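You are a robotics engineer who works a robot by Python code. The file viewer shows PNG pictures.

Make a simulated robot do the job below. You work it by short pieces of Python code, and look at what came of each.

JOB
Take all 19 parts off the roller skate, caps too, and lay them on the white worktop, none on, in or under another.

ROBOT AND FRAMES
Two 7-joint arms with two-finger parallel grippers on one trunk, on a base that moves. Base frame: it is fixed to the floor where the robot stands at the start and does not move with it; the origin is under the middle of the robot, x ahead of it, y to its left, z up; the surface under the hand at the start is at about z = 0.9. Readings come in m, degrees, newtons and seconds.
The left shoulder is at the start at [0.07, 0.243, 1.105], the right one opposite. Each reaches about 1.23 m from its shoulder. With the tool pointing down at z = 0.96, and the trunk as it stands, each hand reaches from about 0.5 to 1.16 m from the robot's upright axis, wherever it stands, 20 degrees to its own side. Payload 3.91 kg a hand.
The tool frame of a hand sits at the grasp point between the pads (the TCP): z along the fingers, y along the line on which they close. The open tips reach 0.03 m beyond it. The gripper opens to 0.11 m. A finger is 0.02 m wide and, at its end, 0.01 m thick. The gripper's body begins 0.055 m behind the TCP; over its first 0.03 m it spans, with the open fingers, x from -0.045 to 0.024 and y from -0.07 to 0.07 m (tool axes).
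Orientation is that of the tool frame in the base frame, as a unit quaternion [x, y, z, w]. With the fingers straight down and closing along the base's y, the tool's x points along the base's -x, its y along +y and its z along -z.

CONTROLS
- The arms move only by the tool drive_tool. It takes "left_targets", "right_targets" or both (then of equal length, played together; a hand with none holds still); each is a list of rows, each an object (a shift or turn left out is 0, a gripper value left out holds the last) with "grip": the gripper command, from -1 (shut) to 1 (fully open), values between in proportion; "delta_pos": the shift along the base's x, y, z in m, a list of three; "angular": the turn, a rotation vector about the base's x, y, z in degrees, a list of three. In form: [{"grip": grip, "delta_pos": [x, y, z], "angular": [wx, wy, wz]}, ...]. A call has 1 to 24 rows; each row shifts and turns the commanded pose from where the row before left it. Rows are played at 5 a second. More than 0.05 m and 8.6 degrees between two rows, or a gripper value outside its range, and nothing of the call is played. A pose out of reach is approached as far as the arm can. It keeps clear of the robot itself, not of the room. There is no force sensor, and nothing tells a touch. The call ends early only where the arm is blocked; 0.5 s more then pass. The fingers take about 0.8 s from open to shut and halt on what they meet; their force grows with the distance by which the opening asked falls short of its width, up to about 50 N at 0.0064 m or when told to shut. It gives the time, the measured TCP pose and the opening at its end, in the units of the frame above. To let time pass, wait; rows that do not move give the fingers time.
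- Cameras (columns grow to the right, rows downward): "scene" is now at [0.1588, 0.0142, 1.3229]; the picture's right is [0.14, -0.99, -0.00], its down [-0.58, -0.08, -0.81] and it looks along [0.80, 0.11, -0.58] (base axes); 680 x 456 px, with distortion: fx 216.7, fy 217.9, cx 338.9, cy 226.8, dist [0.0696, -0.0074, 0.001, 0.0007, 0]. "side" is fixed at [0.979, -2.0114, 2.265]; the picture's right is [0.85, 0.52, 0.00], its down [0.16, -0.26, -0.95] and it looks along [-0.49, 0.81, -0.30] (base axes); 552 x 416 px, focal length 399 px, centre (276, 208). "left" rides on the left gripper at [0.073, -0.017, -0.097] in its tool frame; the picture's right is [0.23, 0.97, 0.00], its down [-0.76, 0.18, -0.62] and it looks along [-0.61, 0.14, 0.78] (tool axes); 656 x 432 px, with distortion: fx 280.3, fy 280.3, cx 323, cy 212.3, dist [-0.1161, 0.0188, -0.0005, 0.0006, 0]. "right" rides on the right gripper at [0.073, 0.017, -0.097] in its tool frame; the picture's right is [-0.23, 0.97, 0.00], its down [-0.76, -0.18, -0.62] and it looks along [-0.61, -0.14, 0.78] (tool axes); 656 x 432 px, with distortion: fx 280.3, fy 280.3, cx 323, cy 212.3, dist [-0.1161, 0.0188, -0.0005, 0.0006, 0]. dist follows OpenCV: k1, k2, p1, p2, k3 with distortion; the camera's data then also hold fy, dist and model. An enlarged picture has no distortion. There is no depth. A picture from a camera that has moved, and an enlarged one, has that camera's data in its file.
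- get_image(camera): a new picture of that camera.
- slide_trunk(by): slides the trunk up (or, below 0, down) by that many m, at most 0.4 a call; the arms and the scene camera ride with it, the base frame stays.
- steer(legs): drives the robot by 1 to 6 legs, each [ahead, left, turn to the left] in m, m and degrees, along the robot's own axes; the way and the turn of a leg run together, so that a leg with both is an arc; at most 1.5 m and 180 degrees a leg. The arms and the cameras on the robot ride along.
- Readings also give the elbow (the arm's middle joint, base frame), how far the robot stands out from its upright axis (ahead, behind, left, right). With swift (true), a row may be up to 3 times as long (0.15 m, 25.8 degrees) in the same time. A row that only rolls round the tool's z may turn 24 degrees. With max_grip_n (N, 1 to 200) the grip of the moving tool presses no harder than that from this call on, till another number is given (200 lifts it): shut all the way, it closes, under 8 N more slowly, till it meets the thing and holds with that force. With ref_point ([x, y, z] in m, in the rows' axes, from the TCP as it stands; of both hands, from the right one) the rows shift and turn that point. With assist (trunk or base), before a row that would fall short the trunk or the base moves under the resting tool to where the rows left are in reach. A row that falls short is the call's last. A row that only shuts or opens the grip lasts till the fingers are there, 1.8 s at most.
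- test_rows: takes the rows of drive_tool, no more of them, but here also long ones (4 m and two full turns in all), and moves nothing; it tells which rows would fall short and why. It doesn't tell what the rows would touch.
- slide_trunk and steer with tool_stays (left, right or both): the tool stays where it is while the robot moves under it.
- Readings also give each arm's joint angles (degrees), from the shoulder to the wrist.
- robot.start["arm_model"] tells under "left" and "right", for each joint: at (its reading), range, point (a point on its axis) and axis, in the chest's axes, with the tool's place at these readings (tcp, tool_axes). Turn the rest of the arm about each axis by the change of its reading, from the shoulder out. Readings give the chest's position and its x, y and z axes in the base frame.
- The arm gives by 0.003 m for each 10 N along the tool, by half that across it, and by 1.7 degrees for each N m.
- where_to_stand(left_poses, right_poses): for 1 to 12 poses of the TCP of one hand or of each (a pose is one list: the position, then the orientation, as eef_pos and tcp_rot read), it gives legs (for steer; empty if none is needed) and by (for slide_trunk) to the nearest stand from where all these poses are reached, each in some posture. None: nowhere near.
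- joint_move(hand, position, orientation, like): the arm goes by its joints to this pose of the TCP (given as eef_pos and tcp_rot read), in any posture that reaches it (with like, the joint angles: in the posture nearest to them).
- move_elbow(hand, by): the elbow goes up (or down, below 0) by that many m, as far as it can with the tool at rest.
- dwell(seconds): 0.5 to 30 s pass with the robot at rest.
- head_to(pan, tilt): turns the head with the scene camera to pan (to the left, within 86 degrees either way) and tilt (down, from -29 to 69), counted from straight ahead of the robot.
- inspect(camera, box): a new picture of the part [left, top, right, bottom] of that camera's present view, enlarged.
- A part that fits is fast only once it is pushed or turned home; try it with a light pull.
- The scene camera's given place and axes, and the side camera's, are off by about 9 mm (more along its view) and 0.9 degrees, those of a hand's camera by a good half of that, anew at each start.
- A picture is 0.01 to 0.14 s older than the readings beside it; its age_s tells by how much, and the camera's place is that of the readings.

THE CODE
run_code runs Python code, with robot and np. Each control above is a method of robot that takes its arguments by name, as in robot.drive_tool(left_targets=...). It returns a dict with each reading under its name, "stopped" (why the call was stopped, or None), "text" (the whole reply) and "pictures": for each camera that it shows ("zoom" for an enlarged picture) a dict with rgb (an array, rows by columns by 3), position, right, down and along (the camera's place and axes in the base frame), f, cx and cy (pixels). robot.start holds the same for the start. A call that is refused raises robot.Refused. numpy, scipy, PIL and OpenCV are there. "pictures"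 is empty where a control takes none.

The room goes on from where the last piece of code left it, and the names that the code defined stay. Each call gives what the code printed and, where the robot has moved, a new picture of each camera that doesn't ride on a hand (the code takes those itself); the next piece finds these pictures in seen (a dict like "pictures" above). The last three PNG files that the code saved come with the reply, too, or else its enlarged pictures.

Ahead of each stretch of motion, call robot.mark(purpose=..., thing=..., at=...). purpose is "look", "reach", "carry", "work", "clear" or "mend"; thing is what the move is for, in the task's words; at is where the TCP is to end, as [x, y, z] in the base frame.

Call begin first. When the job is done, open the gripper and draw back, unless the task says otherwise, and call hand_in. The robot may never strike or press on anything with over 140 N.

Request:
begin()

```text
The code runs in /workdir/runs/start0.
clock: 0.0
left_eef_pos: [0.5791, 0.2791, 1.3383]
left_tcp_rot: [-0.001, 1.0, 0.0, -0.002]
left_gripper_width: 0.1102
left_joint angles: [124.2, 54.9, -81.5, 110.2, 123.4, -115.3, 64.6]
left_elbow: [0.3508, 0.6641, 1.3007]
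right_eef_pos: [0.6615, -0.1839, 1.3235]
right_tcp_rot: [0.0, 1.0, -0.001, 0.0]
right_gripper_width: 0.1099
right_joint angles: [114.8, 42.7, -75.5, 101.8, -63.8, 115.2, -112.6]
right_elbow: [0.447, -0.584, 1.2909]
trunk travel left (down, up): [-0.55, 0.39]
robot x, y, heading: [-0.0005, 0.0015, -0.2]
stands out: [0.722, 0.27, 0.752, 0.672]
chest position: [0.0107, 0.0001, 1.1031]
chest axes: [[1.0, 0.0, -0.0086], [0.0, 1.0, -0.0007], [0.0086, 0.0007, 1.0]]
head pan, tilt: [7.8, 35.2]
at 0 s; pictures: scene, side
```

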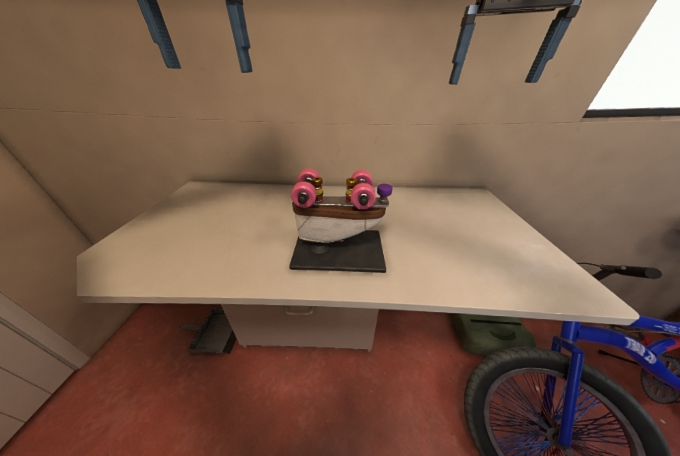

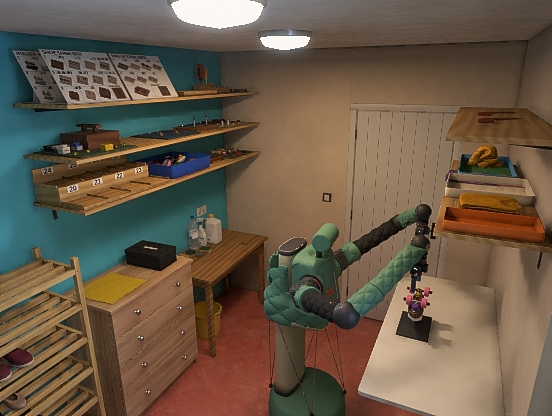

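```python
from PIL import Image
import json
print(robot.start.keys())
print(robot.start['arm_model'])
r=robot.inspect(camera='scene',box=[280,155,400,275])
print(r['text'])
r2=robot.inspect(camera='side',box=[385,270,455,350])
print(r2['text'])
```

```text
dict_keys(['stopped', 'text', 'clock', 'left_eef_pos', 'left_tcp_rot', 'left_gripper_width', 'left_joint angles', 'left_elbow', 'right_eef_pos', 'right_tcp_rot', 'right_gripper_width', 'right_joint angles', 'right_elbow', 'trunk travel left (down, up)', 'robot x, y, heading', 'stands out', 'chest position', 'chest axes', 'head pan, tilt', 'pictures', 'arm_model'])
{'left': {'at': [124.17, 54.91, -81.48, 110.25, 123.39, -115.27, 64.57], 'range': [[-66.0, 170.0], [-23.0, 147.0], [-147.0, 147.0], [2.0, 144.0], [-164.0, 164.0], [-115.0, 115.0], [-172.0, 172.0]], 'point': [[0.0605, 0.1551, 0.0014], [0.0605, 0.2417, 0.0014], [0.1372, 0.3744, 0.0546], [0.3378, 0.6629, 0.2002], [0.4228, 0.5536, 0.2881], [0.5524, 0.2763, 0.4349], [0.5532, 0.2764, 0.3799]], 'axis': [[0.0, -1.0, -0.0007], [-0.5687, -0.0006, 0.8225], [-0.4729, -0.818, -0.3275], [0.6621, -0.0846, -0.7446], [-0.3818, 0.8169, -0.4323], [-0.9028, -0.4298, -0.0149], [-0.0161, -0.0009, 0.9999]], 'slides': [False, False, False, False, False, False, False], 'tcp': [0.5554, 0.2765, 0.2449], 'tool_axes': [[-0.9999, -0.0004, -0.0161], [-0.0004, 1.0, 0.0009], [0.0161, 0.0009, -0.9999]]}, 'right': {'at': [114.81, 42.66, -75.53, 101.8, -63.84, 115.22, -112.56], 'range': [[-66.0, 170.0], [-23.0, 147.0], [-147.0, 147.0], [2.0, 144.0], [-164.0, 164.0], [-115.0, 115.0], [-172.0, 172.0]], 'point': [[0.0605, -0.1567, 0.0011], [0.0605, -0.2433, 0.0011], [0.1684, -0.3533, 0.052], [0.4382, -0.5835, 0.1896], [0.5203, -0.4693, 0.2739], [0.6358, -0.1857, 0.4205], [0.6367, -0.1857, 0.3655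]], 'axis': [[0.0, -1.0, -0.0007], [0.4274, 0.0007, -0.9041], [0.6649, -0.6778, 0.3138], [-0.5669, -0.1844, 0.8029], [0.3401, 0.8353, 0.432], [-0.9234, 0.3836, -0.0148], [0.0162, 0.0004, -0.9999]], 'slides': [False, False, False, False, False, False, False], 'tcp': [0.6389, -0.1856, 0.2305], 'tool_axes': [[-0.9999, 0.0, -0.0162], [0.0, 1.0, 0.0004], [0.0162, 0.0004, -0.9999]]}}
3.84 times; it has an f, cx and cy of its own
5.20 times; it has an f, cx and cy of its own
at 0 s; pictures: 002_zoom.png, 003_zoom.png
```

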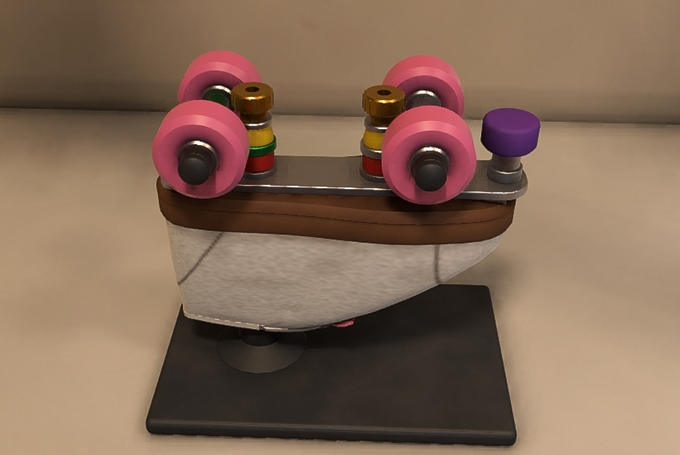

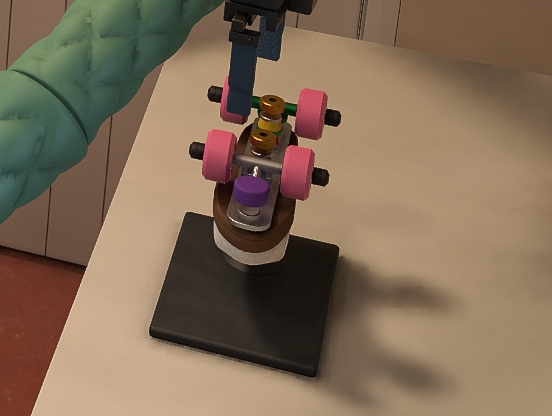

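```python
def save(p,name):
    Image.fromarray(p['rgb']).save(name)
rl=robot.get_image(camera='left'); rr=robot.get_image(camera='right')
print(rl['text']); print({k:v for k,v in rl['pictures']['left'].items() if k!='rgb'})
print({k:v for k,v in rr['pictures']['right'].items() if k!='rgb'})
print({k:v for k,v in robot.start['pictures']['scene'].items() if k!='rgb'})
save(rl['pictures']['left'],'l.png'); save(rr['pictures']['right'],'r.png')
r=robot.inspect(camera='scene',box=[285,160,355,215]); save(r['pictures']['zoom'],'z.png')
print({k:v for k,v in r['pictures']['zoom'].items() if k!='rgb'})
```

```text
taken
{'position': array([0.5049, 0.2627, 1.4349]), 'right': array([-0.228 ,  0.9736, -0.0014]), 'down': array([0.7626, 0.1795, 0.6215]), 'along': array([ 0.6054,  0.1406, -0.7834]), 'f': 280.3, 'cx': 323.0, 'cy': 212.3, 'fy': 280.3, 'dist': array([-0.1161,  0.0188, -0.0005,  0.0006,  0.    ]), 'model': 'radial', 'age_s': 0.115}
{'position': array([ 0.5885, -0.1658,  1.422 ]), 'right': array([ 0.2256,  0.9742, -0.0013]), 'down': array([ 0.7626, -0.1758,  0.6226]), 'along': array([ 0.6063, -0.1415, -0.7826]), 'f': 280.3, 'cx': 323.0, 'cy': 212.3, 'fy': 280.3, 'dist': array([-0.1161,  0.0188, -0.0005,  0.0006,  0.    ]), 'model': 'radial', 'age_s': 0.12}
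{'position': array([0.1588, 0.0142, 1.3229]), 'right': array([ 1.352e-01, -9.908e-01, -4.000e-04]), 'down': array([-0.5786, -0.0786, -0.8119]), 'along': array([ 0.8044,  0.11  , -0.5839]), 'f': 216.7, 'cx': 338.9, 'cy': 226.8, 'fy': 217.9, 'dist': array([ 0.0696, -0.0074,  0.001 ,  0.0007,  0.    ]), 'model': 'radial', 'age_s': 0.118}
{'position': array([0.1588, 0.0142, 1.3229]), 'right': array([ 1.352e-01, -9.908e-01, -4.000e-04]), 'down': array([-0.5786, -0.0786, -0.8119]), 'along': array([ 0.8044,  0.11  , -0.5839]), 'f': 1817.1, 'cx': 497.6, 'cy': 553.7, 'age_s': 0.118}
at 0 s; pictures: l.png, r.png, z.png
```

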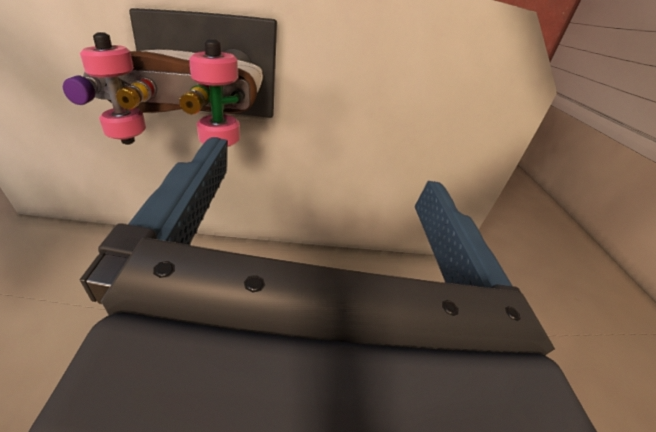

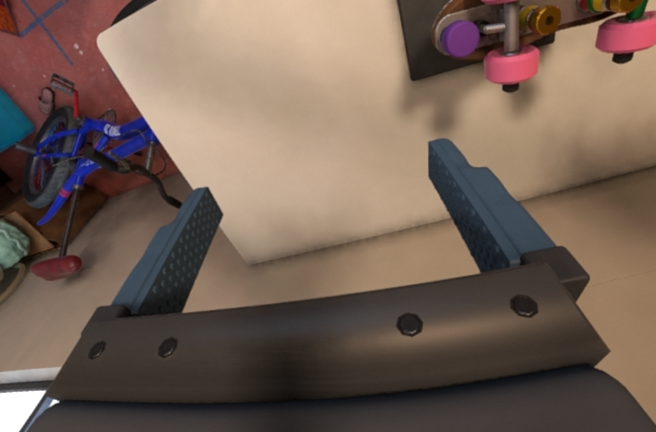

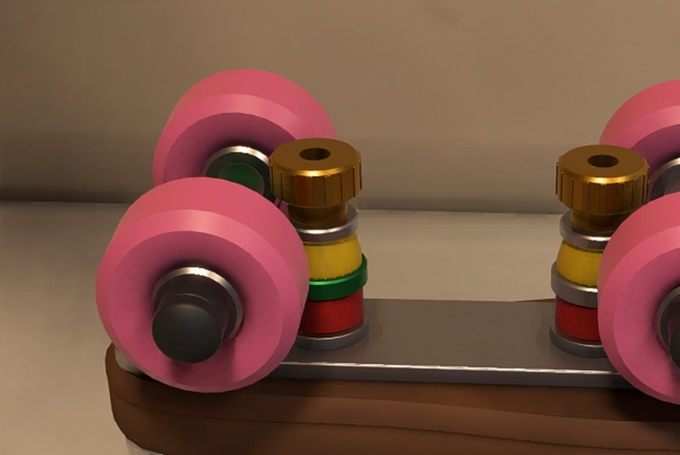

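```python
Z={}
def zoom(cam,box,name):
    r=robot.inspect(camera=cam,box=box); p=r['pictures']['zoom']; save(p,name+'.png'); Z[name]=p; return p
zoom('left',[50,20,270,165],'zl')
zoom('right',[420,0,656,130],'zr')
zoom('scene',[335,160,405,215],'zs2')
```

```text
at 0 s; pictures: zl.png, zr.png, zs2.png
```

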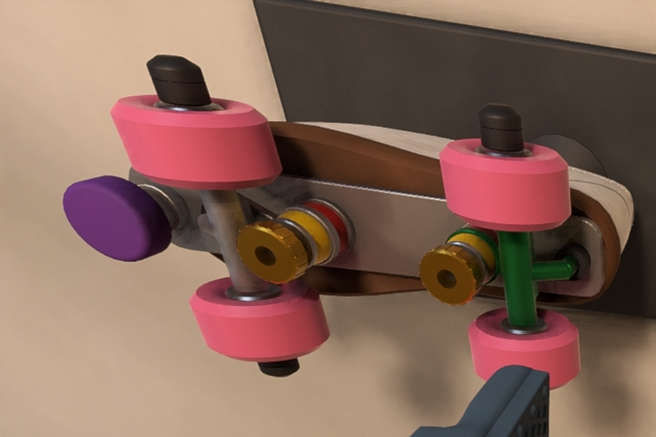

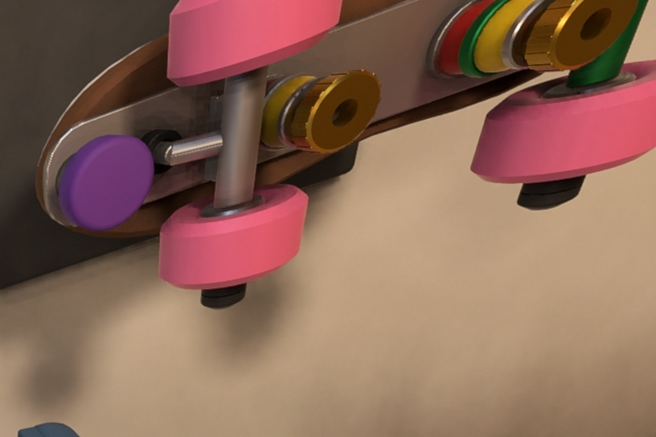

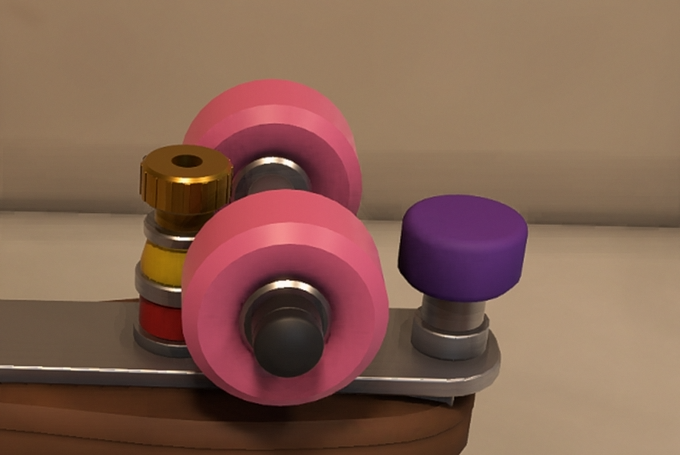

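```python
zoom('left',[160,30,270,150],'zl2')
zoom('left',[55,25,165,150],'zl3')
zoom('side',[400,280,440,320],'zside')
```

```text
at 0 s; pictures: zl2.png, zl3.png, zside.png
```

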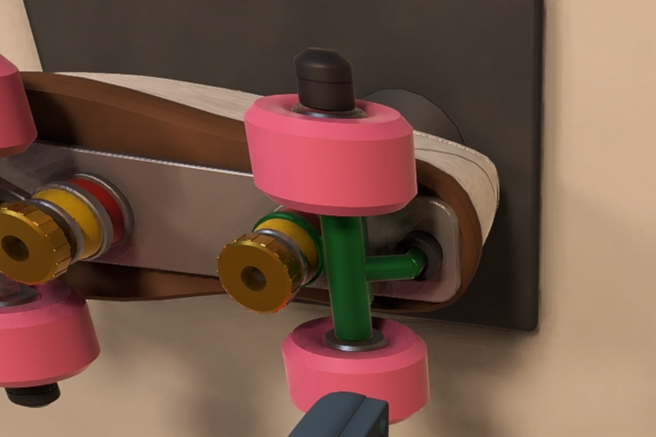

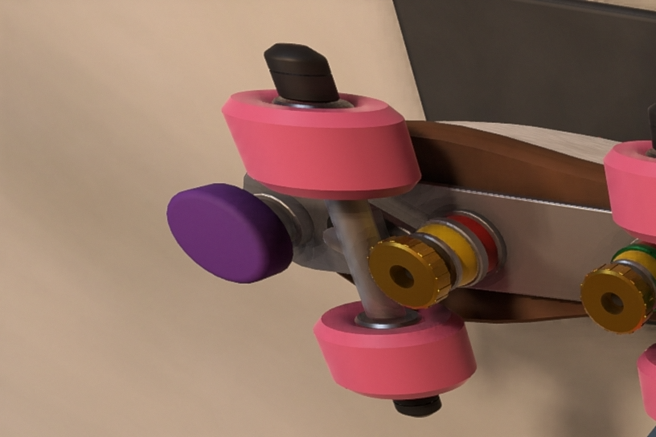

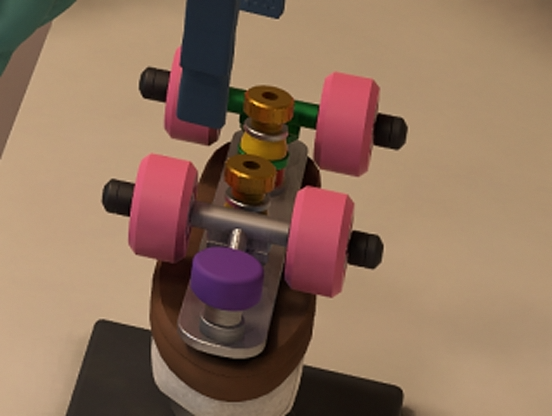

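```python
import cv2
from scipy.spatial.transform import Rotation as R
np.set_printoptions(precision=4,suppress=True,linewidth=160)
zoom('scene',[285,160,355,215],'zs1')
def ray(p,u,v):
    if 'dist' in p and p.get('dist') is not None and np.any(np.array(p['dist'])!=0):
        K=np.array([[p['f'],0,p['cx']],[0,p.get('fy',p['f']),p['cy']],[0,0,1.]])
        x,y=cv2.undistortPointsIter(np.array([[[u,v]]],float),K,np.array(p['dist'],float),None,None,(3,100,1e-9))[0,0]
    else:
        x=(u-p['cx'])/p['f']; y=(v-p['cy'])/p.get('fy',p['f'])
    d=x*np.array(p['right'])+y*np.array(p['down'])+np.array(p['along'])
    return np.array(p['position'],float), d/np.linalg.norm(d)
def proj(p,X):
    X=np.atleast_2d(np.array(X,float))-np.array(p['position'])
    c=np.stack([X@p['right'],X@p['down'],X@p['along']],1)
    if 'dist' in p and p.get('dist') is not None:
        K=np.array([[p['f'],0,p['cx']],[0,p.get('fy',p['f']),p['cy']],[0,0,1.]])
        uv=cv2.projectPoints(c,np.zeros(3),np.zeros(3),K,np.array(p['dist'],float))[0][:,0]
    else:
        uv=np.stack([c[:,0]/c[:,2]*p['f']+p['cx'],c[:,1]/c[:,2]*p.get('fy',p['f'])+p['cy']],1)
    return uv
def tri(obs,verbose=True):
    A=np.zeros((3,3));b=np.zeros(3);rs=[]
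    for p,u,v in obs:
        if isinstance(p,str): p=Z[p]
        o,d=ray(p,u,v); M=np.eye(3)-np.outer(d,d); A+=M;b+=M@o; rs.append((o,M))
    X=np.linalg.solve(A,b)
    if verbose: print(X,'res mm',[round(1000*np.linalg.norm(M@(X-o)),1) for o,M in rs])
    return X
def onplane(p,u,v,z,axis=2):
    if isinstance(p,str): p=Z[p]
    o,d=ray(p,u,v); return o+d*(z-o[axis])/d[axis]
print('heel nut'); tri([('zs1',314,154),('zl2',254,278),('zr',596,23)]); tri([('zs1',314,154),('zl2',254,278),('zr',596,23),('zside',269,96)]);tri([('zl2',254,278),('zr',596,23)])
print('toe nut'); tri([('zs1',602,161),('zl3',402,276),('zr',345,112)]); tri([('zs1',602,161),('zl3',402,276),('zr',345,112),('zside',251,166)]);tri([('zl3',402,276),('zr',345,112)])
print('stop'); tri([('zs2',465,216),('zl3',216,236),('zr',104,183)]);tri([('zl3',216,236),('zr',104,183)])
print('near heel cap'); tri([('zs1',186,330),('zl2',321,52)])
print('near toe cap'); tri([('zs2',288,345),('zl3',291,49)])
```

```text
heel nut
[0.6329 0.1327 1.114 ] res mm [np.float64(1.1), np.float64(0.5), np.float64(0.9)]
[0.6282 0.134  1.1243] res mm [np.float64(8.9), np.float64(3.2), np.float64(8.3), np.float64(14.9)]
[0.6328 0.1334 1.1145] res mm [np.float64(0.2), np.float64(0.2)]
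toe nut
[0.6416 0.052  1.1122] res mm [np.float64(1.7), np.float64(1.2), np.float64(0.9)]
[0.6364 0.0545 1.1229] res mm [np.float64(8.9), np.float64(5.2), np.float64(8.3), np.float64(14.9)]
[0.6415 0.0532 1.1118] res mm [np.float64(0.3), np.float64(0.3)]
stop
[ 0.6496 -0.0299  1.0941] res mm [np.float64(2.5), np.float64(2.4), np.float64(2.8)]
[ 0.6498 -0.0301  1.0905] res mm [np.float64(1.6), np.float64(1.6)]
near heel cap
[0.5625 0.1513 1.0938] res mm [np.float64(0.1), np.float64(0.1)]
near toe cap
[0.5777 0.0178 1.0902] res mm [np.float64(0.8), np.float64(0.8)]
at 0 s; pictures: zs1.png
```

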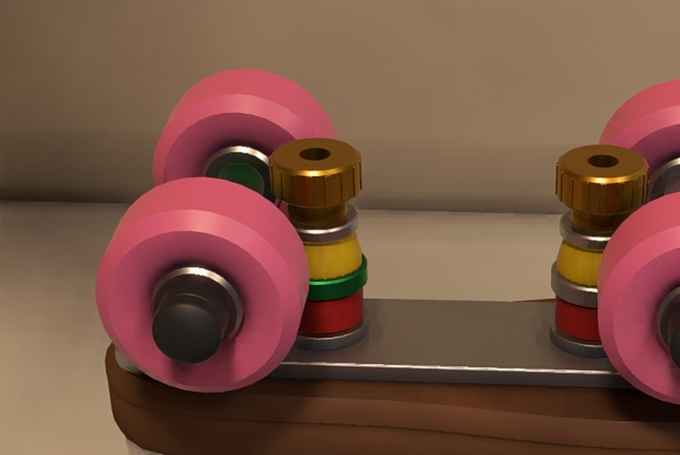

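```python
def state(r=None):
    global ST
    if r is not None: ST=r
    return ST
ST=robot.get_image(camera='left')
print([k for k in ST.keys()])
def pose(h,r=None):
    r=r or ST
    return np.array(r[h+'_eef_pos']),R.from_quat(r[h+'_tcp_rot'])
ST=robot.start
def draw(p,pts,name,col=(0,255,0),lines=None):
    im=p['rgb'].copy()
    for u,v in proj(p,pts):
        cv2.circle(im,(int(round(u*16)),int(round(v*16))),32,col,1,cv2.LINE_AA,4)
    Image.fromarray(im).save(name)
def tips(h,r=None):
    r=r or ST
    P,Q=pose(h,r); w=r[h+'_gripper_width']/2
    L=[[x,s*(w+t),z] for s in(-1,1) for t in (0,0.01) for x in (-0.01,0.01) for z in (0.03,0.0)]
    return P+Q.apply(L)
a=zoom('left',[160,120,270,220],'fl1'); b=zoom('left',[400,165,510,265],'fl2')
draw(a,tips('left'),'fl1.png');draw(b,tips('left'),'fl2.png')
c=zoom('scene',[130,0,270,90],'fs1');draw(c,tips('left'),'fs1.png')
```

```text
['stopped', 'text', 'taken', 'pictures']
at 0 s; pictures: fl1.png, fl2.png, fs1.png
```

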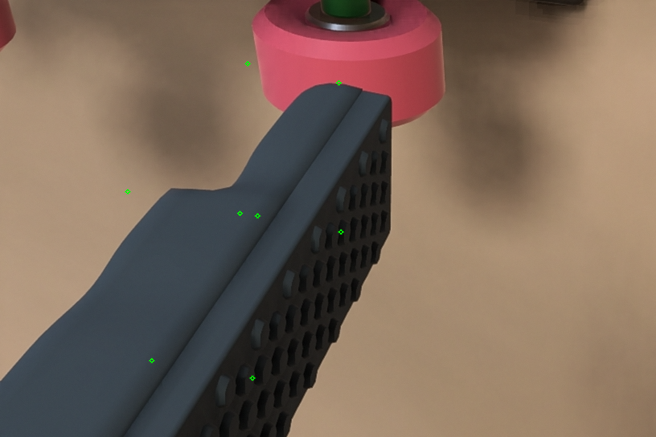

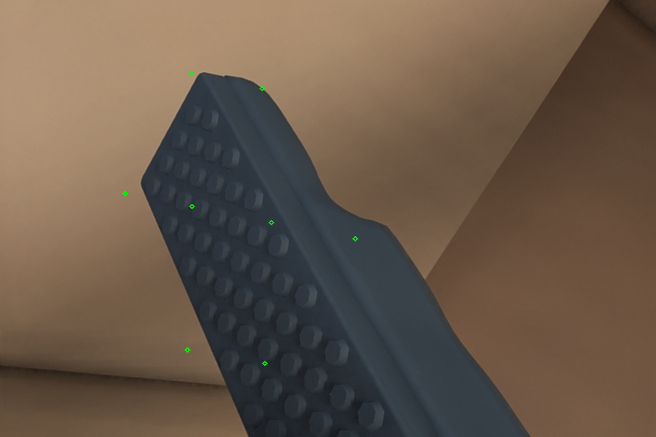

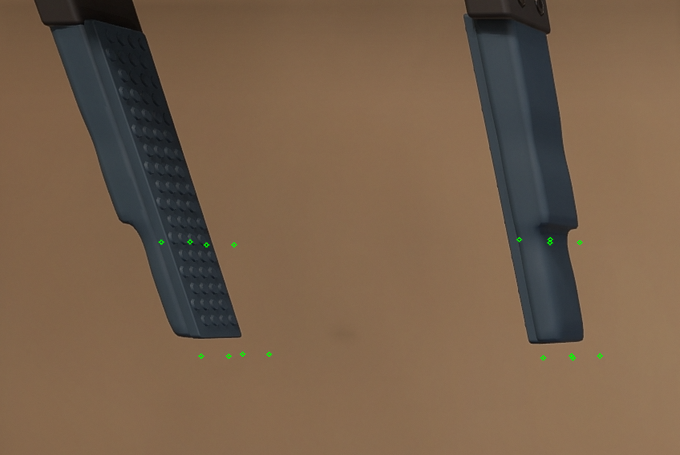

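```python
a=zoom('right',[150,170,260,270],'fr1'); b=zoom('right',[400,120,510,220],'fr2')
draw(a,tips('right'),'fr1.png');draw(b,tips('right'),'fr2.png')
c=zoom('scene',[430,10,570,100],'fs2');draw(c,tips('right'),'fs2.png')
```

```text
at 0 s; pictures: fr1.png, fr2.png, fs2.png
```

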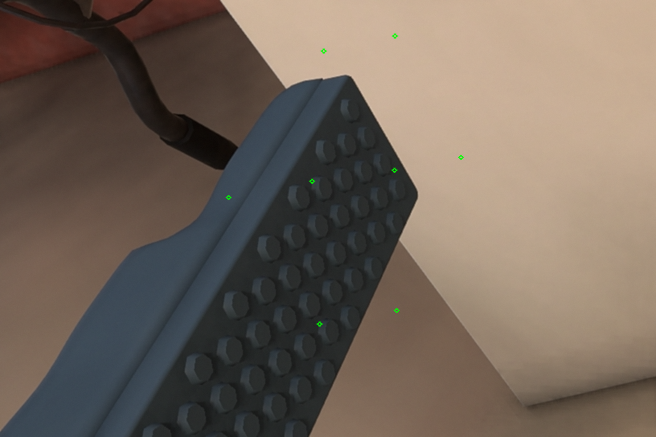

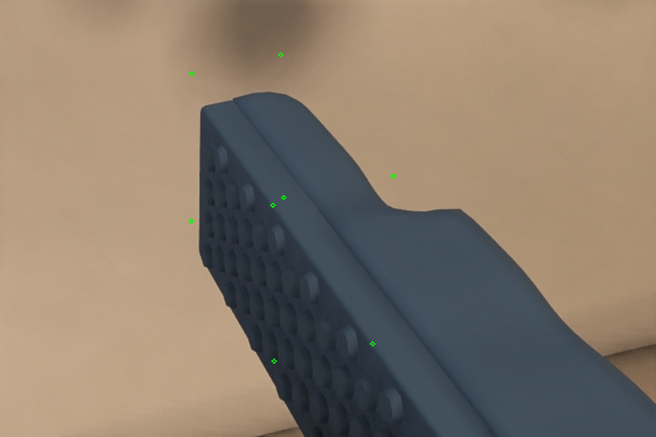

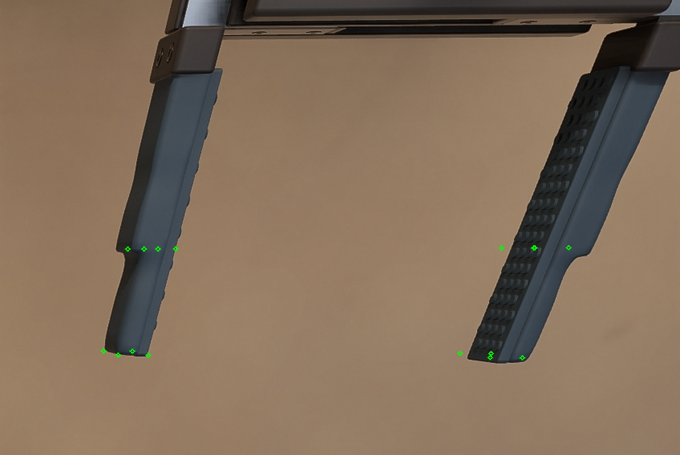

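```python
from scipy.optimize import least_squares
CAM={n:c for n,c in [('zl','left'),('zl2','left'),('zl3','left'),('fl1','left'),('fl2','left'),('zr','right'),('fr1','right'),('fr2','right'),('zs1','scene'),('zs2','scene'),('fs1','scene'),('fs2','scene'),('zside','side')]}
for n in CAM: Z[n]['cam']=CAM[n]; Z[n]['st']=robot.start
# canonical camera frames for offsets (zoom has the same axes as its camera)
OFF={c:np.zeros(6) for c in ['left','right','scene','side']}
def corr(p,off=None):
    if isinstance(p,str): p=Z[p]
    o=(off or OFF)[p['cam']]
    M=np.stack([p['right'],p['down'],p['along']],1)
    U,_,Vt=np.linalg.svd(M); M=U@Vt
    q=dict(p); q['position']=np.array(p['position'])+M@o[:3]
    M2=M@R.from_rotvec(o[3:]).as_matrix()
    q['right'],q['down'],q['along']=M2.T
    return q
def zoom(cam,box,name):
    r=robot.inspect(camera=cam,box=[int(round(b)) for b in box]); p=r['pictures']['zoom']; p['cam']=cam; p['st']=ST; save(p,name+'.png'); Z[name]=p; return p
def pic(cam,name):
    r=robot.get_image(camera=cam); p=r['pictures'][cam]; p['cam']=cam; p['st']=ST; save(p,name+'.png'); Z[name]=p; return p
TIPOBS=[('fl1','left',1,-1,390,96),('fl1','left',-1,-1,391,232),('fl2','left',1,1,201,72),('fl2','left',-1,1,141,183),
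('fr1','right',1,-1,350,74),('fr1','right',-1,-1,418,194),('fr2','right',1,1,201,106),('fr2','right',-1,1,199,253),
('fs1','left',1,1,197,338),('fs1','left',-1,1,242,336),('fs1','left',1,-1,529,343),
('fs2','right',1,1,148,356),('fs2','right',1,-1,496,362),('fs2','right',-1,-1,467,359)]
PTOBS={'hn':[('zs1',314,154),('zl2',254,278),('zr',596,23),('zside',269,96)],
'tn':[('zs1',602,161),('zs2',186,161),('zl3',402,276),('zr',345,112),('zside',251,166)]}
PT={}
def bundle(verbose=True):
    cams=list(OFF); names=list(PTOBS)
    x0=np.concatenate([OFF[c] for c in cams]+[[0.0095,0.0005,0.03]]+[PT.get(n,None) if n in PT else tri([(corr(a),u,v) for a,u,v in PTOBS[n]],False) for n in names])
    def res(x,det=False):
        off={c:x[6*i:6*i+6] for i,c in enumerate(cams)}; wt,e,zt=x[24:27]; out=[];D=[]
        for c in cams:
            s=0.003 if c in('left','right') else 0.0055
            a=np.radians(0.3 if c in('left','right') else 0.55)
            out+=list(off[c][:3]/s)+list(off[c][3:]/a)
        out+=[(wt-0.0097)/0.0005,(e-0.0005)/0.0005,(zt-0.03)/0.0005]
        def one(n,X,u,v,tag):
            q=corr(n,off); d=np.linalg.norm(X-q['position']); er=proj(q,X)[0]-[u,v]
            sig=np.hypot(1.5,q['f']/d*(0.0002 if tag[0]=='tip' and tag[1]==q['cam'] else 0.0006))
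            D.append((n,tag,(er/q['f']*d*1000).round(1))); return list(er/sig)
        for n,h,sx,sy,u,v in TIPOBS:
            st=Z[n]['st'];P,Q=pose(h,st)
            out+=one(n,P+Q.apply([sx*wt,sy*(st[h+'_gripper_width']/2+e),zt]),u,v,('tip',h))
        for i,nm in enumerate(names):
            for n,u,v in PTOBS[nm]: out+=one(n,x[27+3*i:30+3*i],u,v,('pt',nm))
        return D if det else np.array(out)
    s=least_squares(res,x0,x_scale=0.001)
    x=s.x; C=np.linalg.inv(s.jac.T@s.jac); sd=np.sqrt(np.diag(C))
    for i,c in enumerate(cams):
        OFF[c]=x[6*i:6*i+6]; print(c,(OFF[c][:3]*1000).round(1),np.degrees(OFF[c][3:]).round(2),'sd',(sd[6*i:6*i+3]*1000).round(1),np.degrees(sd[6*i+3:6*i+6]).round(2))
    print('finger',x[24:27],'cost',s.cost)
    for i,n in enumerate(names):
        PT[n]=x[27+3*i:30+3*i]; print(n,PT[n],(sd[27+3*i:30+3*i]*1000).round(1))
    if verbose:
        for d in res(x,True): print(d)
bundle()
```

```text
left [-3.8  1.  -8.1] [-0.04 -0.1   0.3 ] sd [0.6 0.7 0.8] [0.22 0.18 0.11]
right [ 2.1 -5.   6.9] [ 0.11  0.1  -0.15] sd [0.6 0.7 0.8] [0.24 0.2  0.1 ]
scene [-0.7 -2.6  7.6] [ 0.01  0.6  -0.34] sd [2.1 2.5 1.6] [0.36 0.17 0.12]
side [-0.3  1.2 -0.1] [-0.53  0.01  0.25] sd [5.3 5.3 5.5] [0.21 0.16 0.49]
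finger [0.0097 0.0007 0.0299] cost 14.394597908850393
hn [0.6309 0.1263 1.1155] [1.1 0.7 1.2]
tn [0.6388 0.0466 1.1154] [1.  0.6 1.1]
('fl1', ('tip', 'left'), array([ 0.1, -0. ]))
('fl1', ('tip', 'left'), array([-0.2, -0.1]))
('fl2', ('tip', 'left'), array([0.1, 0.1]))
('fl2', ('tip', 'left'), array([0., 0.]))
('fr1', ('tip', 'right'), array([-0.1, -0. ]))
('fr1', ('tip', 'right'), array([ 0.2, -0. ]))
('fr2', ('tip', 'right'), array([-0.1, -0. ]))
('fr2', ('tip', 'right'), array([-0.,  0.]))
('fs1', ('tip', 'left'), array([ 1.1, -0.2]))
('fs1', ('tip', 'left'), array([-0.7,  0.2]))
('fs1', ('tip', 'left'), array([-0.4,  0.1]))
('fs2', ('tip', 'right'), array([0., 0.]))
('fs2', ('tip', 'right'), array([0.2, 0.3]))
('fs2', ('tip', 'right'), array([-0.2, -0.3]))
('zs1', ('pt', 'hn'), array([-0.1, -0. ]))
('zl2', ('pt', 'hn'), array([-0.1, -0. ]))
('zr', ('pt', 'hn'), array([ 0. , -0.1]))
('zside', ('pt', 'hn'), array([0.2, 0.2]))
('zs1', ('pt', 'tn'), array([ 0., -0.]))
('zs2', ('pt', 'tn'), array([ 0. , -0.1]))
('zl3', ('pt', 'tn'), array([ 0.2, -0. ]))
('zr', ('pt', 'tn'), array([-0.1,  0.1]))
('zside', ('pt', 'tn'), array([-0.2, -0.2]))
at 0 s; pictures: none, as the robot has not moved
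```

```python
def setframe():
    global O,A_,B_,TH,SK
    O=(PT['hn']+PT['tn'])/2; O[2]=0
    B_=PT['hn']-PT['tn']; B_[2]=0; B_/=np.linalg.norm(B_); A_=np.array([B_[1],-B_[0],0]); TH=np.degrees(np.arctan2(A_[1],A_[0]))
    SK=np.stack([A_,B_,[0,0,1]],1)
setframe(); print(O,TH)
def W(a,b=None,z=None):
    v=np.array(a,float) if b is None else np.array([a,b,z],float)
    return O+v@SK.T
def S(X): return (np.array(X)-O)@SK
def ona(n,u,v,a=0,ax=0):
    o,d=ray(corr(n),u,v); o=S(o); d=d@SK; return o+d*(a-o[ax])/d[ax]
def T(obs): return tri([(corr(a),u,v) for a,u,v in obs])
for nm,uv in [('nut top L',(272,157)),('nut top R',(361,157)),('knurl bot R',(361,190)),('neck',(348,213)),('washer top',(357,219)),('washer bot',(357,229)),('yel top',(355,235)),('yel bot',(362,262)),('ring top',(367,265)),('ring bot',(367,283)),('red bot',(364,318)),('seat top',(369,322)),('seat bot',(369,334))]:
    print(nm,ona('zs1',*uv))
for nm,uv in [('stop top L',(402,220)),('stop top R',(527,222)),('bot L',(398,262)),('bot R',(523,270)),('stem L',(423,310)),('stem R',(483,312)),('boss L',(413,322)),('boss R',(490,325)),('boss bot',(488,342))]:
    print(nm,ona('zs2',*uv))
print('near heel cap',S(T([('zs1',186,331),('zl2',321,52)])))
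print('near toe cap',S(T([('zs2',288,346),('zl3',289,49)])))
for nm,uv in [('side far toe cap end',(383,252)),('side near toe cap end',(104,197)),('far heel cap',(406,133)),('near heel cap',(140,81))]:
    print(nm,ona('zside',*uv,a=(-0.066 if 'toe' in nm else 0.066),ax=1))
p=pic('scene','sc0')
for nm,uv in [('FL',(77,296)),('L',(78,257)),('BL',(191,181)),('BR',(484,188)),('FR',(639,316)),('stand FL',(290,268)),('stand FR',(386,272))]:
    print(nm,onplane(corr(p),*uv,0.9))
```

```text
[0.6349 0.0865 0.    ] 5.599623894384312
nut top L [0.     0.0518 1.1143]
nut top R [0.     0.0269 1.1149]
knurl bot R [0.     0.0272 1.105 ]
neck [0.     0.0312 1.0979]
washer top [0.     0.0287 1.0961]
washer bot [0.     0.0288 1.093 ]
yel top [-0.      0.0294  1.0911]
yel bot [0.     0.0277 1.0826]
ring top [0.     0.0263 1.0817]
ring bot [-0.      0.0265  1.0759]
red bot [0.     0.0277 1.0644]
seat top [0.     0.0263 1.0632]
seat bot [0.     0.0264 1.0591]
stop top L [ 0.     -0.1016  1.0991]
stop top R [ 0.     -0.1367  1.0994]
bot L [ 0.    -0.102  1.086]
bot R [ 0.     -0.1378  1.0845]
stem L [ 0.     -0.1109  1.0709]
stem R [ 0.     -0.1283  1.0707]
boss L [ 0.     -0.1085  1.0668]
boss R [ 0.     -0.1309  1.0665]
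boss bot [ 0.     -0.1312  1.0608]
[0.5596 0.1452 1.0966] res mm [np.float64(0.4), np.float64(0.4)]
near heel cap [-0.0691  0.0658  1.0966]
[0.5728 0.014  1.0964] res mm [np.float64(0.5), np.float64(0.5)]
near toe cap [-0.0688 -0.066   1.0964]
side far toe cap end [ 0.0707 -0.066   1.0962]
side near toe cap end [-0.0691 -0.066   1.0929]
far heel cap [0.07   0.066  1.0965]
near heel cap [-0.07    0.066   1.0949]
FL [0.414  0.6146 0.9   ]
L [0.5191 0.7377 0.9   ]
BL [0.9962 0.7826 0.9   ]
BR [ 1.1215 -0.4948  0.9   ]
FR [ 0.5311 -0.5529  0.9   ]
stand FL [0.5469 0.1903 0.9   ]
stand FR [ 0.5681 -0.0581  0.9   ]
at 0 s; pictures: sc0.png
```

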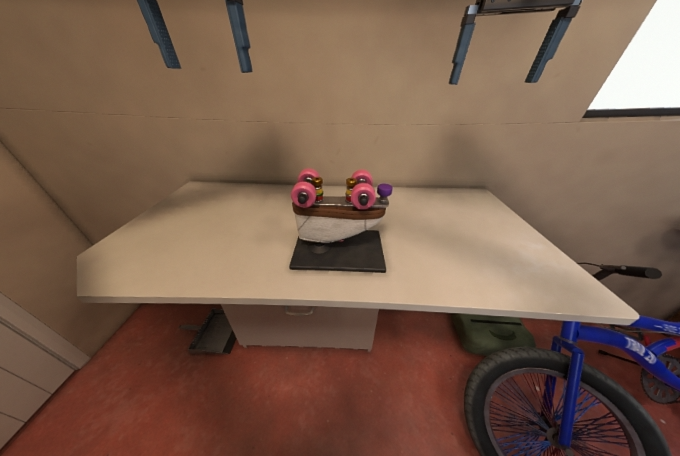

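```python
pic('left','l0');pic('right','r0');pic('side','sd0')
print('BR');T([('sc0',484,188),('r0',248,264)])
print('FR');T([('sc0',639,316),('r0',98,37)])
print('FL');T([('sc0',77,296),('l0',535,13)])
print('L');T([('sc0',78,257),('l0',555,92)])
print('stand FL');T([('sc0',290,266),('l0',277,19)])
print('stand FR');T([('sc0',386,270),('l0',130,9)])
def circ(c,r,ax,n=48):
    t=np.linspace(0,2*np.pi,n+1); c=np.array(c,float)
    if ax=='z': P=c+np.stack([r*np.cos(t),r*np.sin(t),0*t],1)
    else: P=c+np.stack([0*t,r*np.cos(t),r*np.sin(t)],1)
    return W(P)
def overlay(n,curves,name=None,sc=1):
    p=corr(n); im=p['rgb'].copy()
    if sc!=1: im=cv2.resize(im,None,fx=sc,fy=sc,interpolation=cv2.INTER_CUBIC)
    for c in curves:
        uv=(proj(p,c)+0.5)*sc-0.5
        if np.abs(uv).max()>1e4: continue
        cv2.polylines(im,[np.round(uv*16).astype(np.int32)],False,(0,255,255),1,cv2.LINE_AA,4)
    Image.fromarray(im).save((name or n+'_o')+'.png')
ZA=1.096
def model():
    C=[]
    for sb in(-1,1):
        for sa in(-1,1):
            C+=[circ([sa*0.0285,sb*0.066,ZA],0.029,'a'),circ([sa*0.0475,sb*0.066,ZA],0.029,'a'),circ([sa*0.067,sb*0.066,ZA],0.009,'a'),circ([sa*0.054,sb*0.066,ZA],0.009,'a')]
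        C+=[circ([0,sb*0.04,1.1155],0.0125,'z'),circ([0,sb*0.04,1.105],0.0125,'z')]
    C+=[circ([0,-0.12,1.098],0.018,'z'),circ([0,-0.12,1.084],0.018,'z')]
    return C
overlay('zl',model());overlay('zside',model());overlay('zr',model())
```

```text
BR
[ 1.1172 -0.4955  0.9019] res mm [np.float64(2.7), np.float64(2.7)]
FR
[ 0.5285 -0.5455  0.9028] res mm [np.float64(2.5), np.float64(2.5)]
FL
[0.4144 0.6123 0.9003] res mm [np.float64(1.5), np.float64(1.5)]
L
[0.5198 0.738  0.8993] res mm [np.float64(0.7), np.float64(0.7)]
stand FL
[0.5394 0.1884 0.9139] res mm [np.float64(2.2), np.float64(2.2)]
stand FR
[ 0.5645 -0.0564  0.9108] res mm [np.float64(0.1), np.float64(0.1)]
at 0 s; pictures: zl_o.png, zside_o.png, zr_o.png
```

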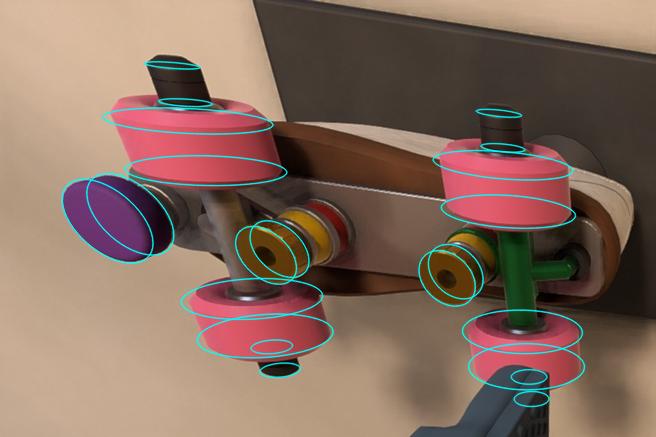

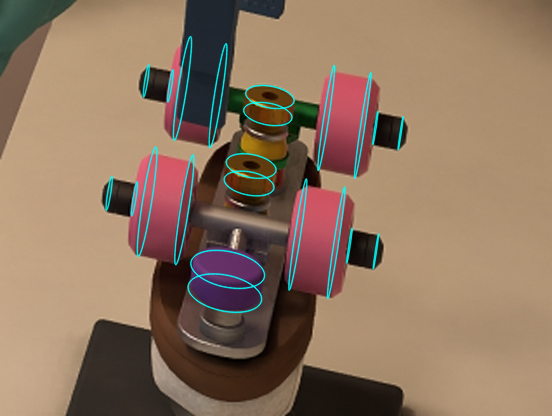

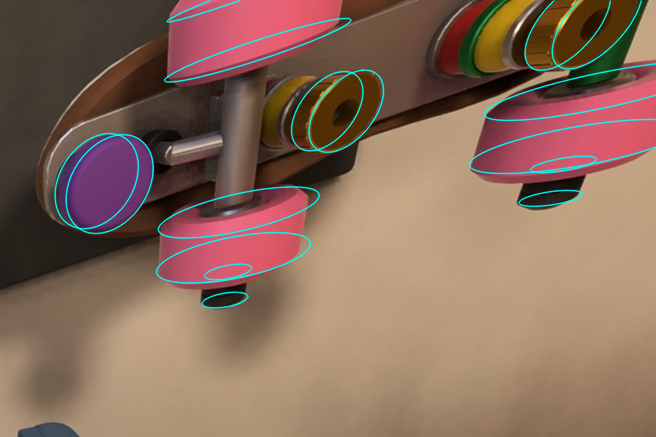

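```python
zoom('side',[400,90,552,280],'shelf')
zoom('side',[385,195,465,305],'hands')
print(S([1.1172,-0.4955,0.9]),S([0.5285,-0.5455,0.9]),S([0.4144,0.6123,0.9]),S([0.5394,0.1884,0.9]),S([0.5645,-0.0564,0.9]))
for uv in [(517,109),(548,243)]:
    print(uv,ona('sd0',*uv,a=0.44))
```

```text
[ 0.4233 -0.6263  0.9   ] [-0.1675 -0.6186  0.9   ] [-0.1681  0.5448  0.9   ] [-0.0851  0.1108  0.9   ] [-0.084  -0.1353  0.9   ]
(517, 109) [0.44   1.4416 2.029 ]
(548, 243) [ 0.44   -0.5377  1.7042]
at 0 s; pictures: shelf.png, hands.png
```

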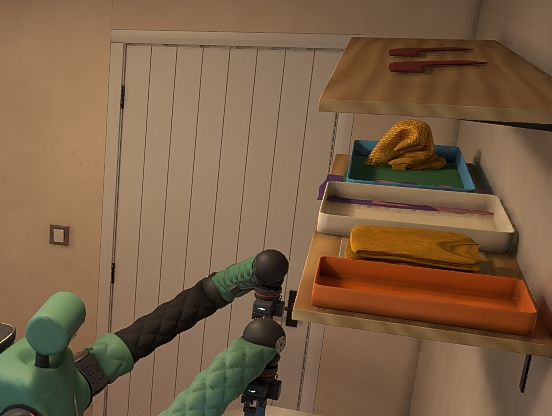

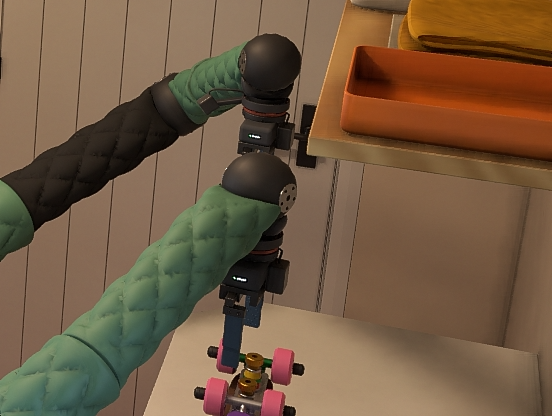

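```python
AM=robot.start['arm_model']
def fk(h,q,st=None,dz=0):
    st=st or ST; m=AM[h]; Rm=np.eye(3); t=np.zeros(3); pts=[]
    for i in range(7):
        p=Rm@np.array(m['point'][i])+t; ax=Rm@np.array(m['axis'][i]); ax/=np.linalg.norm(ax); pts.append(p)
        Ri=R.from_rotvec(ax*np.radians(q[i]-m['at'][i])).as_matrix()
        Rm=Ri@Rm; t=Ri@(t-p)+p
    C=np.array(st['chest axes']).T; c=np.array(st['chest position'])+[0,0,dz]
    tcp=C@(Rm@np.array(m['tcp'])+t)+c
    return tcp,R.from_matrix(C@Rm@np.array(m['tool_axes']).T),np.array(pts)@C.T+c
for h in('left','right'):
    p,q,pts=fk(h,ST[h+'_joint angles']); print(p,q.as_quat(),pts[3],ST[h+'_eef_pos'])
def ori(phi=0,yaw=0):
    # tilt phi about skate b (positive: fingers point away from robot); yaw about tool's own axis (ccw from above)
    return R.from_euler('z',TH,degrees=True)*R.from_euler('y',-phi,degrees=True)*R.from_euler('z',yaw,degrees=True)*R.from_quat([0,1,0,0])
print(ori(45).as_matrix())
def ik(h,P,Q,q0,dz=0,w=0.002):
    rg=np.array(AM[h]['range'],float)
    def res(q):
        p,r,_=fk(h,q,dz=dz); return np.concatenate([(p-P)*100,(r*Q.inv()).as_rotvec()*30,(q-q0)*w])
    s=least_squares(res,np.clip(q0,rg[:,0]+1,rg[:,1]-1),bounds=(rg[:,0]+.5,rg[:,1]-.5))
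    return s.x,np.linalg.norm(s.fun[:6])
for dz in (0,0.2,0.35):
  for h,sb in(('left',1),('right',-1)):
    for yaw in (0,180):
      for nm,P,phi in [('near',W(-.06,sb*.066,1.11),50),('far',W(.07,sb*.066,1.11),-45),('pl-',W(0,sb*.3,.935),-40),('pl+',W(0,sb*.3,.935),45)]:
        q0=np.array(ST[h+'_joint angles']); 
        if yaw: q0[6]-=180*np.sign(q0[6])
        q,e=ik(h,P,ori(phi,yaw),q0,dz); print(dz,h,yaw,nm,q.round(0),round(e,2),fk(h,q,dz=dz)[2][3])
print(proj(corr('hands'),[Z['l0']['position'],Z['r0']['position']]))
```

```text
[0.5683 0.2769 1.3434] [-0.0007  1.      0.0001  0.0036] [0.3502 0.6631 1.3001] [0.5791, 0.2791, 1.3383]
[ 0.6515 -0.1856  1.3284] [-0.0003  1.      0.0005  0.0037] [ 0.4503 -0.5836  1.2892] [0.6615, -0.1839, 1.3235]
[[-0.7037 -0.0976  0.7037]
 [-0.069   0.9952  0.069 ]
 [-0.7071  0.     -0.7071]]
0 left 0 near [108.  50. -87. 143.  61. -98.  96.] 0.63 [0.4313 0.6301 1.2194]
0 left 0 far [ 103.   39.  -93.   92.  142. -114.   70.] 0.0 [0.5064 0.55   1.2009]
0 left 0 pl- [  96.   64. -100.  108.  122. -110.   53.] 0.0 [0.3406 0.7116 1.1266]
0 left 0 pl+ [  97.   83. -103.  141.   43.  -68.   74.] 0.0 [0.1758 0.7736 1.1087]
0 left 180 near [108.  50. -87. 143.  61. -98. -84.] 0.63 [0.4313 0.6301 1.2194]
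0 left 180 far [ 103.   39.  -93.   92.  142. -114. -110.] 0.0 [0.5065 0.5499 1.2008]
0 left 180 pl- [  96.   64. -100.  108.  122. -110. -127.] 0.0 [0.3407 0.7116 1.1266]
0 left 180 pl+ [  97.   83. -103.  141.   43.  -68. -106.] 0.0 [0.1759 0.7736 1.1087]
0 right 0 near [ 102.   31.  -83.  136. -123.   99.  -84.] 0.0 [ 0.5426 -0.4882  1.2123]
0 right 0 far [ 103.   19.  -94.   82.  -38.  114. -113.] 0.0 [ 0.5823 -0.3848  1.2164]
0 right 0 pl- [  88.   45.  -90.  102.  -59.  113. -122.] 0.0 [ 0.4813 -0.5976  1.0895]
0 right 0 pl+ [  86.   61.  -90.  136. -137.   75. -104.] 0.0 [ 0.3657 -0.6978  1.0807]
0 right 180 near [ 102.   31.  -83.  136. -123.   99.   96.] 0.0 [ 0.5426 -0.4881  1.2123]
0 right 180 far [103.  19. -94.  82. -38. 114.  67.] 0.0 [ 0.5824 -0.3847  1.2164]
0 right 180 pl- [ 88.  45. -90. 102. -59. 113.  58.] 0.0 [ 0.4814 -0.5975  1.0895]
0 right 180 pl+ [  86.   61.  -90.  136. -137.   75.   76.] 0.0 [ 0.3658 -0.6978  1.0807]
0.2 left 0 near [  88.   48. -100.  143.   33.  -96.  102.] 2.06 [0.4584 0.6208 1.2868]
0.2 left 0 far [  90.   39.  -97.   94.  129. -106.   63.] 0.0 [0.514  0.5545 1.3022]
0.2 left 0 pl- [  84.   60. -106.  102.  111.  -97.   46.] 0.0 [0.3667 0.6941 1.2603]
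0.2 left 0 pl+ [  78.   77. -110.  133.   16.  -60.   89.] 0.0 [0.2202 0.761  1.2587]
0.2 left 180 near [  88.   48. -100.  143.   33.  -96.  -78.] 2.05 [0.4584 0.6208 1.2869]
0.2 left 180 far [  90.   39.  -97.   94.  129. -106. -117.] 0.0 [0.514  0.5544 1.3022]
0.2 left 180 pl- [  84.   60. -106.  102.  111.  -97. -134.] 0.0 [0.3667 0.6941 1.2603]
0.2 left 180 pl+ [  78.   77. -110.  133.   16.  -60.  -91.] 0.0 [0.2203 0.761  1.2587]
0.2 right 0 near [  87.   30.  -98.  138. -147.   97.  -79.] 0.0 [ 0.5562 -0.4837  1.2738]
0.2 right 0 far [  85.   20.  -88.   83.  -55.  111. -114.] 0.0 [ 0.5907 -0.3906  1.2553]
0.2 right 0 pl- [  77.   42.  -96.   96.  -71.  103. -130.] 0.0 [ 0.4838 -0.5803  1.2034]
0.2 right 0 pl+ [  70.   58.  -98.  129. -160.   66.  -96.] 0.0 [ 0.3672 -0.6829  1.1899]
0.2 right 180 near [  87.   30.  -98.  138. -147.   97.  101.] 0.0 [ 0.5563 -0.4835  1.2738]
0.2 right 180 far [ 85.  20. -88.  83. -55. 111.  66.] 0.0 [ 0.5907 -0.3905  1.2553]
0.2 right 180 pl- [ 77.  42. -96.  96. -71. 103.  50.] 0.0 [ 0.4839 -0.5802  1.2033]
0.2 right 180 pl+ [  70.   58.  -98.  129. -160.   66.   84.] 0.0 [ 0.3673 -0.6829  1.1899]
0.35 left 0 near [  78.   47. -112.  140.   13.  -91.  108.] 0.0 [0.4521 0.6155 1.3587]
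0.35 left 0 far [  81.   37. -100.   89.  121.  -99.   57.] 0.0 [0.5184 0.5386 1.3785]
0.35 left 0 pl- [  73.   55. -109.   93.  106.  -88.   40.] 0.0 [0.3955 0.6624 1.3453]
0.35 left 0 pl+ [  64.   69. -110.  122.    0.  -55.  101.] 0.0 [0.2648 0.7359 1.3436]
0.35 left 180 near [  78.   47. -112.  140.   13.  -91.  -72.] 0.0 [0.4521 0.6155 1.3587]
0.35 left 180 far [  81.   37. -100.   89.  121.  -99. -123.] 0.0 [0.5185 0.5386 1.3785]
0.35 left 180 pl- [  73.   55. -109.   93.  106.  -88. -140.] 0.0 [0.3955 0.6623 1.3453]
0.35 left 180 pl+ [  64.   69. -110.  122.    0.  -55.  -79.] 0.0 [0.2649 0.7359 1.3436]
0.35 right 0 near [  78.   29. -109.  132. -163.   92.  -74.] 0.0 [ 0.5476 -0.4755  1.3396]
0.35 right 0 far [  76.   18.  -92.   79.  -64.  106. -121.] 0.0 [ 0.5812 -0.3768  1.3274]
0.35 right 0 pl- [  69.   38.  -99.   87.  -78.   96. -136.] 0.0 [ 0.4875 -0.5467  1.2847]
0.35 right 0 pl+ [  32.   52.  -64.  118. -163.   61. -117.] 3.32 [ 0.2749 -0.6488  1.1573]
0.35 right 180 near [  78.   29. -109.  132. -163.   92.  105.] 0.0 [ 0.5476 -0.4754  1.3395]
0.35 right 180 far [ 76.  18. -92.  79. -64. 106.  59.] 0.0 [ 0.5813 -0.3767  1.3274]
0.35 right 180 pl- [ 69.  38. -99.  87. -78.  96.  44.] 0.0 [ 0.4875 -0.5466  1.2846]
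0.35 right 180 pl+ [  32.   52.  -65.  118. -163.   61.   63.] 3.32 [ 0.2754 -0.6489  1.1578]
[[212.8542 114.8052]
 [195.4195 236.215 ]]
at 0 s; pictures: none, as the robot has not moved
```

```python
from scipy.spatial.transform import Slerp
CMD={h:[pose(h)[0].copy(),pose(h)[1],1.0] for h in('left','right')}
def G(w): return float(np.clip(w/0.055-1,-1,1))
def wp(P,Q=None,g=None,v=0.2,r=0.03): return dict(P=np.array(P,float),Q=Q,g=g,v=v,r=r)
def plan(h,wps,amax=8.0,start=None,ease=True):
    P0,Q0,g0=start or CMD[h]
    Ps=[P0];Qs=[Q0];gs=[g0];vs=[];rs=[0]
    for w in wps:
        Ps.append(w['P']);Qs.append(w['Q'] if w['Q'] is not None else Qs[-1]);gs.append(w['g'] if w['g'] is not None else gs[-1]);vs.append(w['v']);rs.append(w['r'])
    n=len(wps);N=200; s=np.linspace(0,n,n*N+1); Ps=np.array(Ps)
    P=np.stack([np.interp(s,np.arange(n+1),Ps[:,k]) for k in range(3)],1)
    L=np.linalg.norm(np.diff(Ps,axis=0),axis=1)
    for i in range(1,n):
        if L[i-1]<1e-5 or L[i]<1e-5 or rs[i]<=0: continue
        f0=min(rs[i]/L[i-1],0.5);f1=min(rs[i]/L[i],0.5)
        a=Ps[i]+(Ps[i-1]-Ps[i])*f0;c=Ps[i]+(Ps[i+1]-Ps[i])*f1
        m=(s>=i-f0)&(s<=i+f1); t=np.interp(s[m],[i-f0,i,i+f1],[0,.5,1])[:,None]
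        P[m]=(1-t)**2*a+2*t*(1-t)*Ps[i]+t**2*c
    sl=Slerp(np.arange(n+1),R.concatenate(Qs)); Q=sl(s); g=np.interp(s,np.arange(n+1),gs)
    dp=np.linalg.norm(np.diff(P,axis=0),axis=1); da=np.degrees((Q[1:]*Q[:-1].inv()).magnitude())
    v=np.repeat(vs,N); dt=np.maximum(np.maximum(dp/(v*0.2),da/amax),1e-6)
    t=np.concatenate([[0],np.cumsum(dt)]);Tt=t[-1]
    if ease and Tt>2:
        k=int(np.ceil(Tt+1.2)); wts=np.ones(k); wts[0]=wts[-1]=0.4
    else:
        k=max(1,int(np.ceil(Tt-1e-6))); wts=np.ones(k)
    ts=np.cumsum(wts)/wts.sum()*Tt; ss=np.clip(np.interp(ts,t,s),0,n); ss[-1]=n
    Pk=np.stack([np.interp(ss,s,P[:,j]) for j in range(3)],1);Qk=sl(ss);gk=np.interp(ss,s,g)
    rows=[];pp,qq=P0,Q0;poses=[]
    for i in range(k):
        rows.append(dict(grip=float(np.clip(gk[i],-1,1)),delta_pos=(Pk[i]-pp).tolist(),angular=np.degrees((Qk[i]*qq.inv()).as_rotvec()).tolist()));pp,qq=Pk[i],Qk[i];poses.append([pp,qq,float(gk[i])])
    return rows,poses
def report(h):
    P,Q=pose(h); e=(P-CMD[h][0])@SK*1000; er=np.degrees((Q*CMD[h][1].inv()).as_rotvec())@SK
    print(h,'t',ST['clock'],'S',S(P),'err mm',e.round(1),'deg',er.round(2),'w',ST[h+'_gripper_width'],'q',np.round(ST[h+'_joint angles']).astype(int).tolist(),'stop',ST['stopped'])
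def play(h,rows,poses,quiet=False,**kw):
    global ST
    nch=int(np.ceil(len(rows)/24)); idx=np.array_split(np.arange(len(rows)),nch)
    for ii in idx:
        ST=robot.drive_tool(**{h+'_targets':[rows[i] for i in ii]},**kw); CMD[h]=list(poses[ii[-1]])
        if ST['stopped']:
            report(h); print(ST['text']); raise RuntimeError('stopped')
    if not quiet: report(h)
def go(h,wps,amax=8.0,quiet=False,ease=True,**kw):
    rows,poses=plan(h,wps,amax,ease=ease); play(h,rows,poses,quiet,**kw)
def grip(h,g,**kw):
    play(h,[dict(grip=g,delta_pos=[0,0,0],angular=[0,0,0])],[[CMD[h][0],CMD[h][1],g]],**kw)
def test(h,PQ):
    pp,qq=CMD[h][:2];rows=[]
    for P,Q in PQ:
        rows.append(dict(delta_pos=(P-pp).tolist(),angular=np.degrees((Q*qq.inv()).as_rotvec()).tolist()));pp,qq=P,Q
    print(robot.test_rows(**{h+'_targets':rows})['text'])
def mark(p,t,at): robot.mark(purpose=p,thing=t,at=[round(float(x),4) for x in at])
def axgrasp(sa,sb,acorner,dz=0.002,phi=45):
    # innermost fingertip corner at |a|=acorner, dz above the axle
    Q=ori(-sa*phi); corner=W(sa*acorner,sb*0.066,ZA+dz)
    return corner-Q.apply([0.01*sa,0,0.03]),Q
for h,sb in(('left',1),('right',-1)):
    Pn,Qn=axgrasp(-1,sb,0.056);Pf,Qf=axgrasp(1,sb,0.056);print(S(Pn),S(Pf))
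    test(h,[(Pn+W(-.03,0,.03)-O,Qn),(Pn,Qn),(Pn-0.04*A_,Qn),(W(.12,sb*.44,.935),Qf),(Pf+[0,0,.05],Qf),(Pf,Qf),(Pf+.04*A_,Qf),(W(.1,sb*.39,.935),Qn),(W(.1,sb*.24,.935),Qn)])
```

```text
[-0.0843  0.066   1.1121] [0.0843 0.066  1.1121]
left hand would fall short: row 1, 2, 3, 4 (row 1: joint 4 at its end (1 is at the shoulder); short by 0.021 m and 4.0 degrees; another posture of the arm reaches the last pose; with assist the robot looks for a place from which the rows are in reach)
[-0.0843 -0.066   1.1121] [ 0.0843 -0.066   1.1121]
every row is in reach
at 0 s; pictures: scene, side
```

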